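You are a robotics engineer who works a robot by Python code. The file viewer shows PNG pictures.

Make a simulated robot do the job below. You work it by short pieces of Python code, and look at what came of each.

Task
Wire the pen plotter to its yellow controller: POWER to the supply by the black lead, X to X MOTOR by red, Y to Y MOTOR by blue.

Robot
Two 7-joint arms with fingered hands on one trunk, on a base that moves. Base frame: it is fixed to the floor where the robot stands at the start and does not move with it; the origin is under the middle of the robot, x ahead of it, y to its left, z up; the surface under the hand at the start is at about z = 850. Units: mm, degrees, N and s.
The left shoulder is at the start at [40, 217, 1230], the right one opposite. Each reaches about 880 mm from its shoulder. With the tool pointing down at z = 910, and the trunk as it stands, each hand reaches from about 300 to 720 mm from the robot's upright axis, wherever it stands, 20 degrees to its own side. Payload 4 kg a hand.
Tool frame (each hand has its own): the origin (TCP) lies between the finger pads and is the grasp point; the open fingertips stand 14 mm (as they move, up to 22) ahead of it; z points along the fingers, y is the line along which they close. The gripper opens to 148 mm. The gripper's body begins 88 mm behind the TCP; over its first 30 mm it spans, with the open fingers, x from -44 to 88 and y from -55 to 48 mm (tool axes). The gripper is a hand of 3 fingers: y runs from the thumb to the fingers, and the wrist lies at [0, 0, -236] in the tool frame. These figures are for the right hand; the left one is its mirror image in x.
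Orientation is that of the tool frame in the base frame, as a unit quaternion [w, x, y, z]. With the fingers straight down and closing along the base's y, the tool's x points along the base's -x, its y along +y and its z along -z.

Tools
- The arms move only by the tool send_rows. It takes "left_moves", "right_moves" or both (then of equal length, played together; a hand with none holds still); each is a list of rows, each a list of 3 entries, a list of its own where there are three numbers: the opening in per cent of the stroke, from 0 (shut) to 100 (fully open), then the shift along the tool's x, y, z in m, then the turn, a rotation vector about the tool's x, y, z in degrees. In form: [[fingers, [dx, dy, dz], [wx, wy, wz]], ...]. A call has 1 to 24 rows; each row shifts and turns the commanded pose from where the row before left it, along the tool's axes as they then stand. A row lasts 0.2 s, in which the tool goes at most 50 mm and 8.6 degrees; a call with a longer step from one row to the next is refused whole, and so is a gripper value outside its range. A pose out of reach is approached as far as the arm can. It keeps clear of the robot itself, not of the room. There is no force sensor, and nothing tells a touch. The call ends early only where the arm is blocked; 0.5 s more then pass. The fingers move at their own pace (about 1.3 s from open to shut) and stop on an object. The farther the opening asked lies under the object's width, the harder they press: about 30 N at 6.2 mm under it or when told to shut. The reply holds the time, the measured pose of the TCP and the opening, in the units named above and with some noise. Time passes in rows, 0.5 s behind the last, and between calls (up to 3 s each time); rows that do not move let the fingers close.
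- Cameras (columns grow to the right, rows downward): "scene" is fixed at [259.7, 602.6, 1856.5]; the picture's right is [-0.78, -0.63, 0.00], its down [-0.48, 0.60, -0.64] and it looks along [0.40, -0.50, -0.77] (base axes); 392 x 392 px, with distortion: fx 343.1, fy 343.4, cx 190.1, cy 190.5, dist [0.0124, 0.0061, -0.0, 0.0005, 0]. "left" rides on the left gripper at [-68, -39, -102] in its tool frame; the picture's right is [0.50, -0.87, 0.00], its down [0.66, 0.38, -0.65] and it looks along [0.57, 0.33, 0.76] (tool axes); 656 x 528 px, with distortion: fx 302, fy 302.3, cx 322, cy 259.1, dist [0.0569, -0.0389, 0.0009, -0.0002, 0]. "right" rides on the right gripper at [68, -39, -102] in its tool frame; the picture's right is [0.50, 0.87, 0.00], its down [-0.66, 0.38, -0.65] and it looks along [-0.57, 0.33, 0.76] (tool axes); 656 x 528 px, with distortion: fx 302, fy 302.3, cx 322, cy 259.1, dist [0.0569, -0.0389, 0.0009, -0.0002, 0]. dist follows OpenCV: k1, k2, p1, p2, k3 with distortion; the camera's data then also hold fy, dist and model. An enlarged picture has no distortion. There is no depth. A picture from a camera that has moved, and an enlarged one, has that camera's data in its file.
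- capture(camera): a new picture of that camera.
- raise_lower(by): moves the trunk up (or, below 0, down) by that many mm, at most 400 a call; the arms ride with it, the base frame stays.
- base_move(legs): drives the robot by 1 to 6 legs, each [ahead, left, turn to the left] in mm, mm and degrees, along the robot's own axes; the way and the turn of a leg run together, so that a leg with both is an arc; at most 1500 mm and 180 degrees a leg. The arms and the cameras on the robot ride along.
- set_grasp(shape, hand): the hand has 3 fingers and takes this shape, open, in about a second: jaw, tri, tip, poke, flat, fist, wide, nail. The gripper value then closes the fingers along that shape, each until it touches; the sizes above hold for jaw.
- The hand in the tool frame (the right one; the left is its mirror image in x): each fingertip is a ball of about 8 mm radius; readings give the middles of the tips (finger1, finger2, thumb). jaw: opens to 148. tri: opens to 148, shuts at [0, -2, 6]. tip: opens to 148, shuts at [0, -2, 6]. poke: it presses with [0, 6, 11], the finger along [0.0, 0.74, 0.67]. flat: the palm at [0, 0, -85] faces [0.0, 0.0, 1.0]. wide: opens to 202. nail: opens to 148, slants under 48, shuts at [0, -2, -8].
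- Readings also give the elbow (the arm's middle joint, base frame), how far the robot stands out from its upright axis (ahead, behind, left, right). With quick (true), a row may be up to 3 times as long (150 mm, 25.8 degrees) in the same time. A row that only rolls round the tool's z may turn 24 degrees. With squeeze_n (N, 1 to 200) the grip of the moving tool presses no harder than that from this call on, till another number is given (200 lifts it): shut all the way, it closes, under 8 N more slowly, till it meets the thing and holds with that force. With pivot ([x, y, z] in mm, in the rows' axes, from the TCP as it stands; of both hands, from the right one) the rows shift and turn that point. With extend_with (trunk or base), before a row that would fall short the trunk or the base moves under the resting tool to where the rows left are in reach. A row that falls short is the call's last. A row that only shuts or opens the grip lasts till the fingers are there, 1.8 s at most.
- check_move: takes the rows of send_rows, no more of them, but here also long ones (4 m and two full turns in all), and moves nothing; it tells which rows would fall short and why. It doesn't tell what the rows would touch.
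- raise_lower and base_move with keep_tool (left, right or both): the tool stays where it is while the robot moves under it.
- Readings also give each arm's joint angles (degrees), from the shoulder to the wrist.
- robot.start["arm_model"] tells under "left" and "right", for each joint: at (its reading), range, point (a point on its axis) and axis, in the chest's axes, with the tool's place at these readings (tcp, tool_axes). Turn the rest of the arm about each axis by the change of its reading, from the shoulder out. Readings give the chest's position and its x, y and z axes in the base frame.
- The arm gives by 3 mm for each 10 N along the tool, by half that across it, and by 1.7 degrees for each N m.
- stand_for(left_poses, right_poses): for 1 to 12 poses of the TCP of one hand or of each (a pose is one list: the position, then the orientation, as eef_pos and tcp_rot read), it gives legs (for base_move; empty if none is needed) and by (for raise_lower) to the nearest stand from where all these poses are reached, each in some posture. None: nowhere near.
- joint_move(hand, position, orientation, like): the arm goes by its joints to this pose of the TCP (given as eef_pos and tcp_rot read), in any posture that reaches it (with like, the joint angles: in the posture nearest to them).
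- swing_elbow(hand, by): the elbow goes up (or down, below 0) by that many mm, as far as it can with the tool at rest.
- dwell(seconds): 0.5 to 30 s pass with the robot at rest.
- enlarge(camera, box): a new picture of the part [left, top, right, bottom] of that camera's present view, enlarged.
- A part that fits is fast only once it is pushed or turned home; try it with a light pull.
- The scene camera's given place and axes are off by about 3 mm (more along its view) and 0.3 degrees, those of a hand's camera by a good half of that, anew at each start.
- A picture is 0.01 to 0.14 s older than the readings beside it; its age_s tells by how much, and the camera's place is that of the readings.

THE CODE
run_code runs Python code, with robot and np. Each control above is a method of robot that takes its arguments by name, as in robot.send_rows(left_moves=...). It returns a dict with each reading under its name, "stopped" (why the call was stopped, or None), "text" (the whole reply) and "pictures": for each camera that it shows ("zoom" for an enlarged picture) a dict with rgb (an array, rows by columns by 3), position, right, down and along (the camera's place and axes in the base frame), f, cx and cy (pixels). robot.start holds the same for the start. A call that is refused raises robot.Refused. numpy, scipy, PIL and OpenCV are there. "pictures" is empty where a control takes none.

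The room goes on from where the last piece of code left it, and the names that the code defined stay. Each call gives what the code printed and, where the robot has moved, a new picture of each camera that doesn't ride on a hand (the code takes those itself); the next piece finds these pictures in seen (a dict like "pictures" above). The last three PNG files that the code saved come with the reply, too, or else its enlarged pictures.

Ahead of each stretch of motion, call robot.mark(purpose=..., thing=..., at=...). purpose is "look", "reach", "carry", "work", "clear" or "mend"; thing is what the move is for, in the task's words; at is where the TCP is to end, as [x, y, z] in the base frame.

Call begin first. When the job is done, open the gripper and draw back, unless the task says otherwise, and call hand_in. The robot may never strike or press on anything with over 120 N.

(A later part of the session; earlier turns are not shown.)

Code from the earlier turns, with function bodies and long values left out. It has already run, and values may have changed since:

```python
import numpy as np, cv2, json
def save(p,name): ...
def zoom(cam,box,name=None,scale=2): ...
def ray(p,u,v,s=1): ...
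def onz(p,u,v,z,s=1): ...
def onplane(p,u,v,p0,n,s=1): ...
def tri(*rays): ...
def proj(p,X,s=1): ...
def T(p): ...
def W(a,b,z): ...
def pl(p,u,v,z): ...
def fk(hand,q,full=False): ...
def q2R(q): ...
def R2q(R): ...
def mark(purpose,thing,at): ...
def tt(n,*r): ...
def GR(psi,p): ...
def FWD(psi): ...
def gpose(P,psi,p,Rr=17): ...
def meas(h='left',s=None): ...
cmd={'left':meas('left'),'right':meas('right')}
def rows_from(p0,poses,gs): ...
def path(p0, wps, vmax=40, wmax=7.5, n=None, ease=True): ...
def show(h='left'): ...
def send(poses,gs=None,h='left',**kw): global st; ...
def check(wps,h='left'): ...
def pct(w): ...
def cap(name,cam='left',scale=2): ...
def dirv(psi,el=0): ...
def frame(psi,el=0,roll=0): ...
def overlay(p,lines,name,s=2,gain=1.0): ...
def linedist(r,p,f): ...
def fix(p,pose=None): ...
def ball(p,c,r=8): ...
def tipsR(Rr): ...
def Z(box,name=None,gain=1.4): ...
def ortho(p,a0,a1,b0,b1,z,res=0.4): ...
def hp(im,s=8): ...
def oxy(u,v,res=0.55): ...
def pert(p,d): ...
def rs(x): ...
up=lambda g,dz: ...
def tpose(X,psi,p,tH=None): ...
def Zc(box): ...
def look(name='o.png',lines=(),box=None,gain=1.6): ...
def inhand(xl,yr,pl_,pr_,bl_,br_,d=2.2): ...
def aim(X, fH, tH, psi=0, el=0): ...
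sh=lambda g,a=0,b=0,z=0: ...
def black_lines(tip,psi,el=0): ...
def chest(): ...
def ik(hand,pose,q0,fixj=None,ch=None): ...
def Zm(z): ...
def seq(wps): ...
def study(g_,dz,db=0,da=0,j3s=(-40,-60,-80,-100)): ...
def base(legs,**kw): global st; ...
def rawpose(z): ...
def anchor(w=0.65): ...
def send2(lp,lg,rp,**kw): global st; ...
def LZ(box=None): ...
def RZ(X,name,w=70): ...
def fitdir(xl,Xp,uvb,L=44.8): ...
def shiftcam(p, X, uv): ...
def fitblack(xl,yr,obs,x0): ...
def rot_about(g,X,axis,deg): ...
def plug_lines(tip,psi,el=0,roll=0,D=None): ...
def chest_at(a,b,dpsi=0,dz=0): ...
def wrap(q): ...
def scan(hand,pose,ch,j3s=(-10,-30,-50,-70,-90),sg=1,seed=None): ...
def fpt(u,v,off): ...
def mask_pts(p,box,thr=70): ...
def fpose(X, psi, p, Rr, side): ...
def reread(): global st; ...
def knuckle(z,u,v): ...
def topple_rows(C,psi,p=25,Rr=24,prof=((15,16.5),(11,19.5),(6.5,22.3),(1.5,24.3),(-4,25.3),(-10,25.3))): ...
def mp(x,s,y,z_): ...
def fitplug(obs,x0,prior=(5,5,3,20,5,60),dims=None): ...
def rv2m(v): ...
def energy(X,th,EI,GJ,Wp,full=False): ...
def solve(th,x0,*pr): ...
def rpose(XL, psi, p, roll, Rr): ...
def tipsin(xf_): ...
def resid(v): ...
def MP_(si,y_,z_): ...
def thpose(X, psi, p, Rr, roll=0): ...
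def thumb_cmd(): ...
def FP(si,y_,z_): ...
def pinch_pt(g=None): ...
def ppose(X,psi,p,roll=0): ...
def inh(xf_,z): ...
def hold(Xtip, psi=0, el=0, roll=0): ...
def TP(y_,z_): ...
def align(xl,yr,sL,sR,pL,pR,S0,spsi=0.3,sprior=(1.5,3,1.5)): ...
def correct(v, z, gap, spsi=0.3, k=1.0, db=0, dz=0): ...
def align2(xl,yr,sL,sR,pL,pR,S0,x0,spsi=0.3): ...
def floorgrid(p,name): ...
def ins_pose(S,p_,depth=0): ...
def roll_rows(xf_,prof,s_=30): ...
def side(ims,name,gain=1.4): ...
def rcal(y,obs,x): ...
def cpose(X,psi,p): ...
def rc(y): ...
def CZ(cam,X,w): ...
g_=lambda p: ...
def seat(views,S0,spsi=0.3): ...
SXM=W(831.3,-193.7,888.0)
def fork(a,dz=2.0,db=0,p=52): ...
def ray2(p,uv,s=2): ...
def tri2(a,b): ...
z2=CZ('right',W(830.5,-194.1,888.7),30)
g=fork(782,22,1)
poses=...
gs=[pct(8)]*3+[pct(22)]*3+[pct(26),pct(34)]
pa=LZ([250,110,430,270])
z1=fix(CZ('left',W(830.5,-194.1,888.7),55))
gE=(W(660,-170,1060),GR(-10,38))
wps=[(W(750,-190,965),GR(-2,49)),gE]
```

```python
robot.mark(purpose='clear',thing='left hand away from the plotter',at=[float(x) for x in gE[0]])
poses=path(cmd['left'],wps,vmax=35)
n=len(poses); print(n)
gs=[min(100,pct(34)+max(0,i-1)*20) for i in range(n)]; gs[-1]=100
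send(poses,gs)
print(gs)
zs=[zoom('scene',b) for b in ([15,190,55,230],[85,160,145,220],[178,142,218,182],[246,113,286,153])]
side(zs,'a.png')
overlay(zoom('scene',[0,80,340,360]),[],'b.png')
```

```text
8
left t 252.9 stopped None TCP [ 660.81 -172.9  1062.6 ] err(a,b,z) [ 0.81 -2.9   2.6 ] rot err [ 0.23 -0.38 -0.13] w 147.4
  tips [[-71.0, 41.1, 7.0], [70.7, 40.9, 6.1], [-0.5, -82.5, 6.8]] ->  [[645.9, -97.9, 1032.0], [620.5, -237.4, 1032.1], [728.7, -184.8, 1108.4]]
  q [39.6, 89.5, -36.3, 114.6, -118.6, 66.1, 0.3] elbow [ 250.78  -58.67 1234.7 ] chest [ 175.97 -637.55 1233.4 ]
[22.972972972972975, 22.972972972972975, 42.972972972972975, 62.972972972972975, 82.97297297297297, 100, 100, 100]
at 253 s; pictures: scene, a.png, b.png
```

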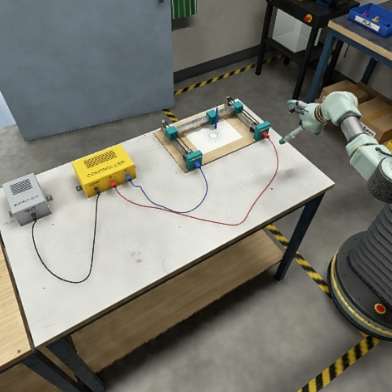

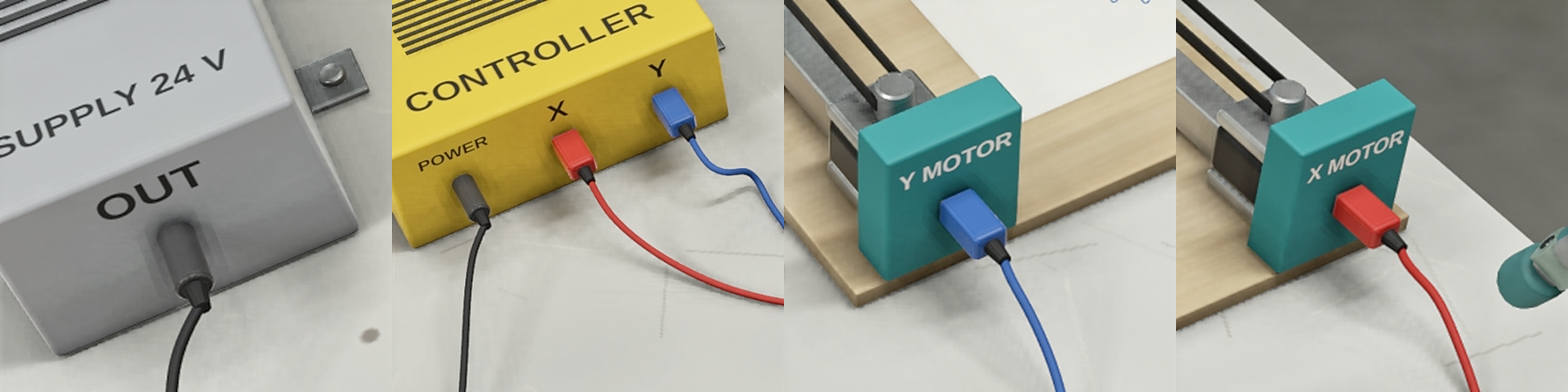

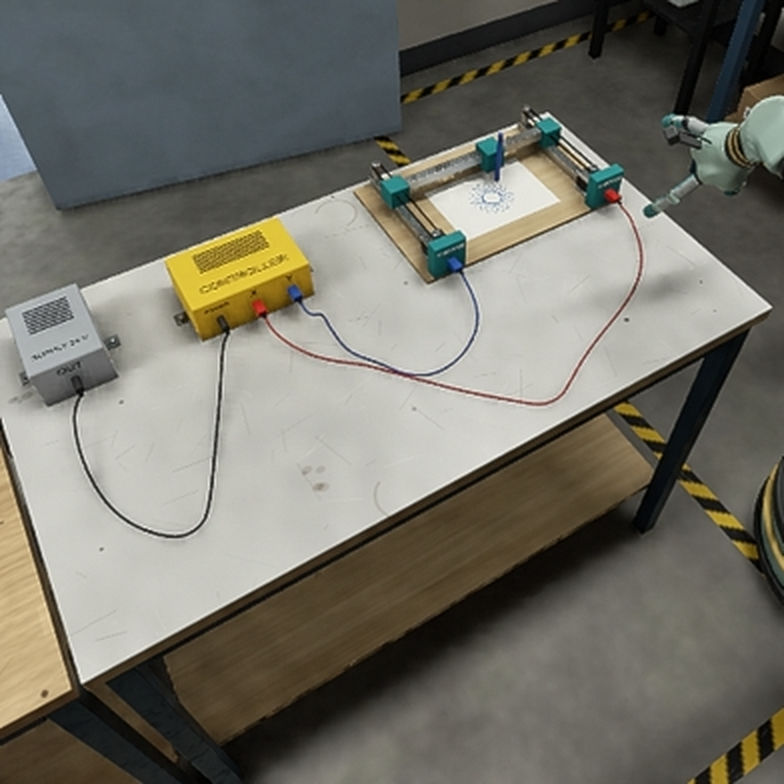

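```python
from PIL import Image
z1=CZ('right',W(820,-194.1,888.7),40); z2=CZ('left',W(820,-194.1,888.7),70)
side([z1,z2],'a.png')
s0=robot.start['pictures']['scene']['rgb']; s1=robot.capture(camera='scene')['pictures']['scene']['rgb']
d=np.abs(s0.astype(int)-s1.astype(int)).max(2); d=np.clip(d*3,0,255).astype(np.uint8)
im=np.hstack([s0,s1,np.dstack([d]*3)]); Image.fromarray(im).resize((im.shape[1]*3//2,im.shape[0]*3//2),Image.LANCZOS).save('b.png')
zs=[zoom('scene',b) for b in ([25,208,43,226],[89,183,107,201],[104,174,122,192],[119,168,137,186])]
side(zs,'c.png')
```

```text
right 435 350
left 336 80
at 253 s; pictures: a.png, b.png, c.png
```

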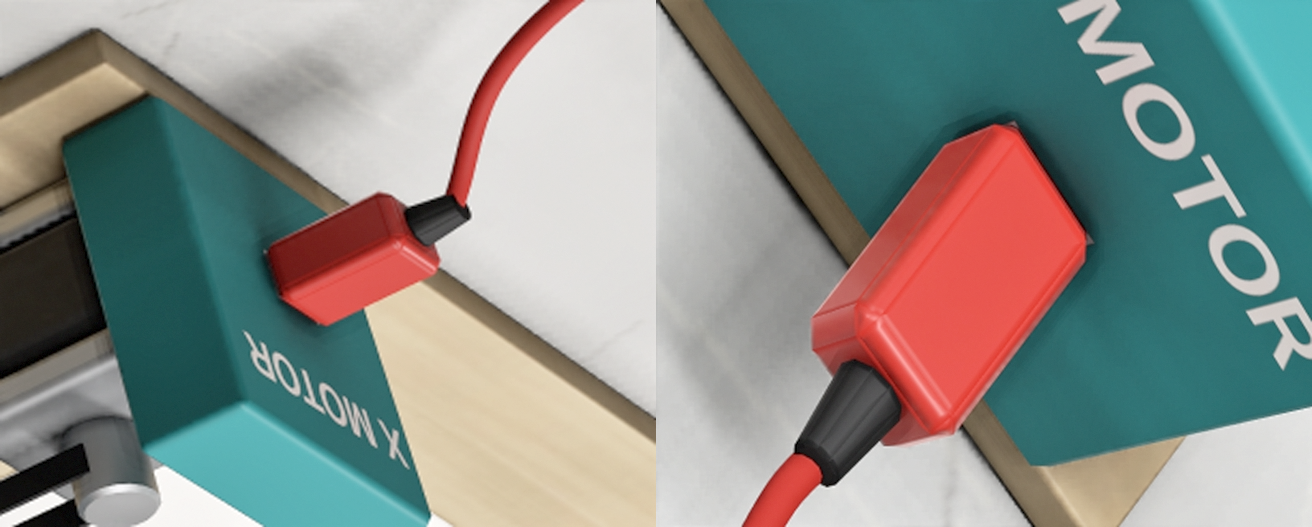

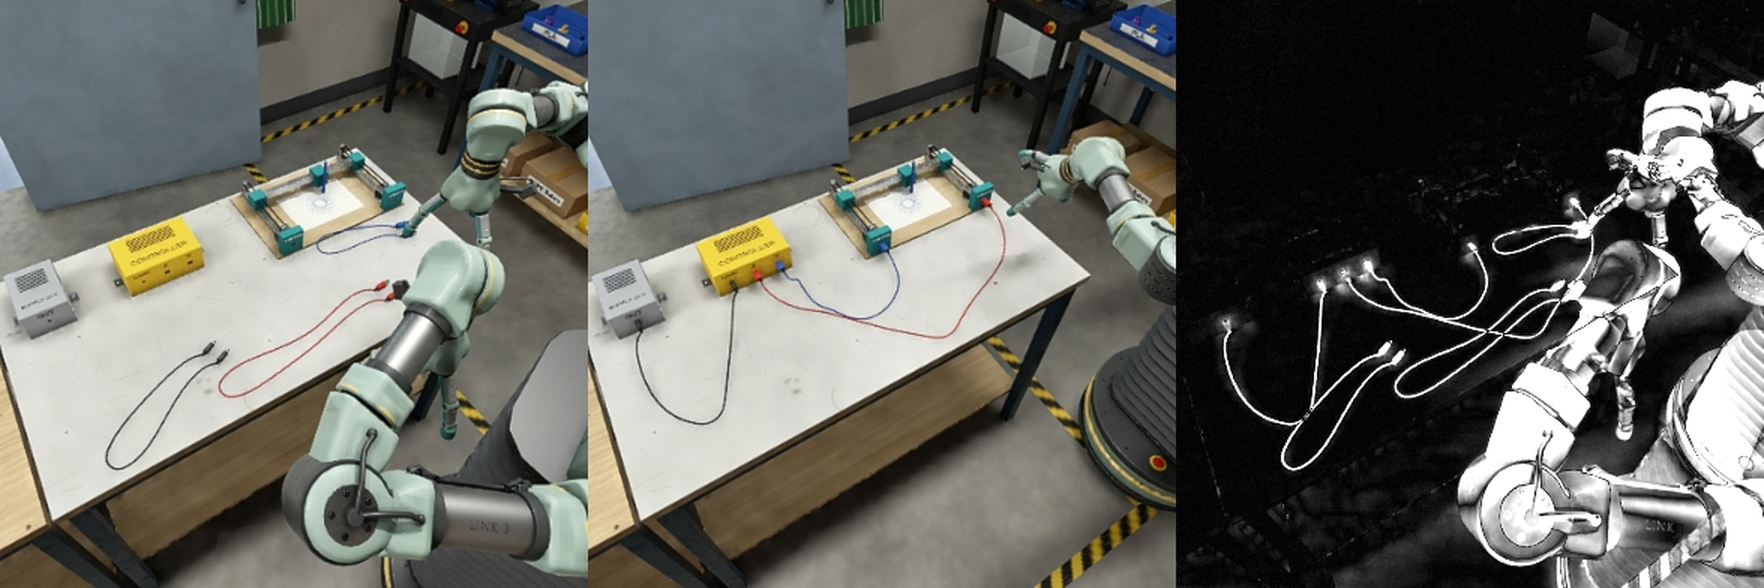

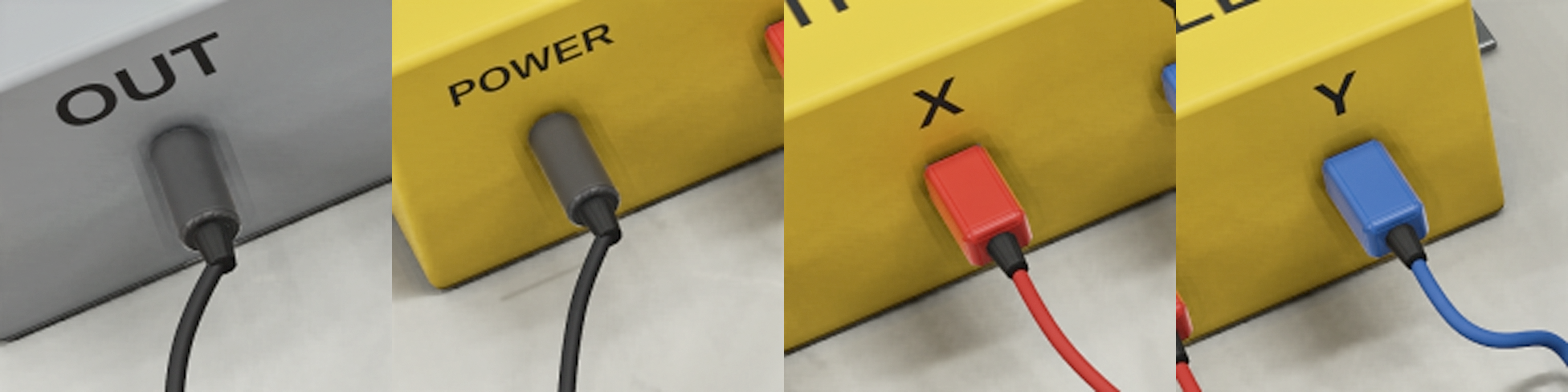

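Request:
hand_in()

```text
Handed in.
```

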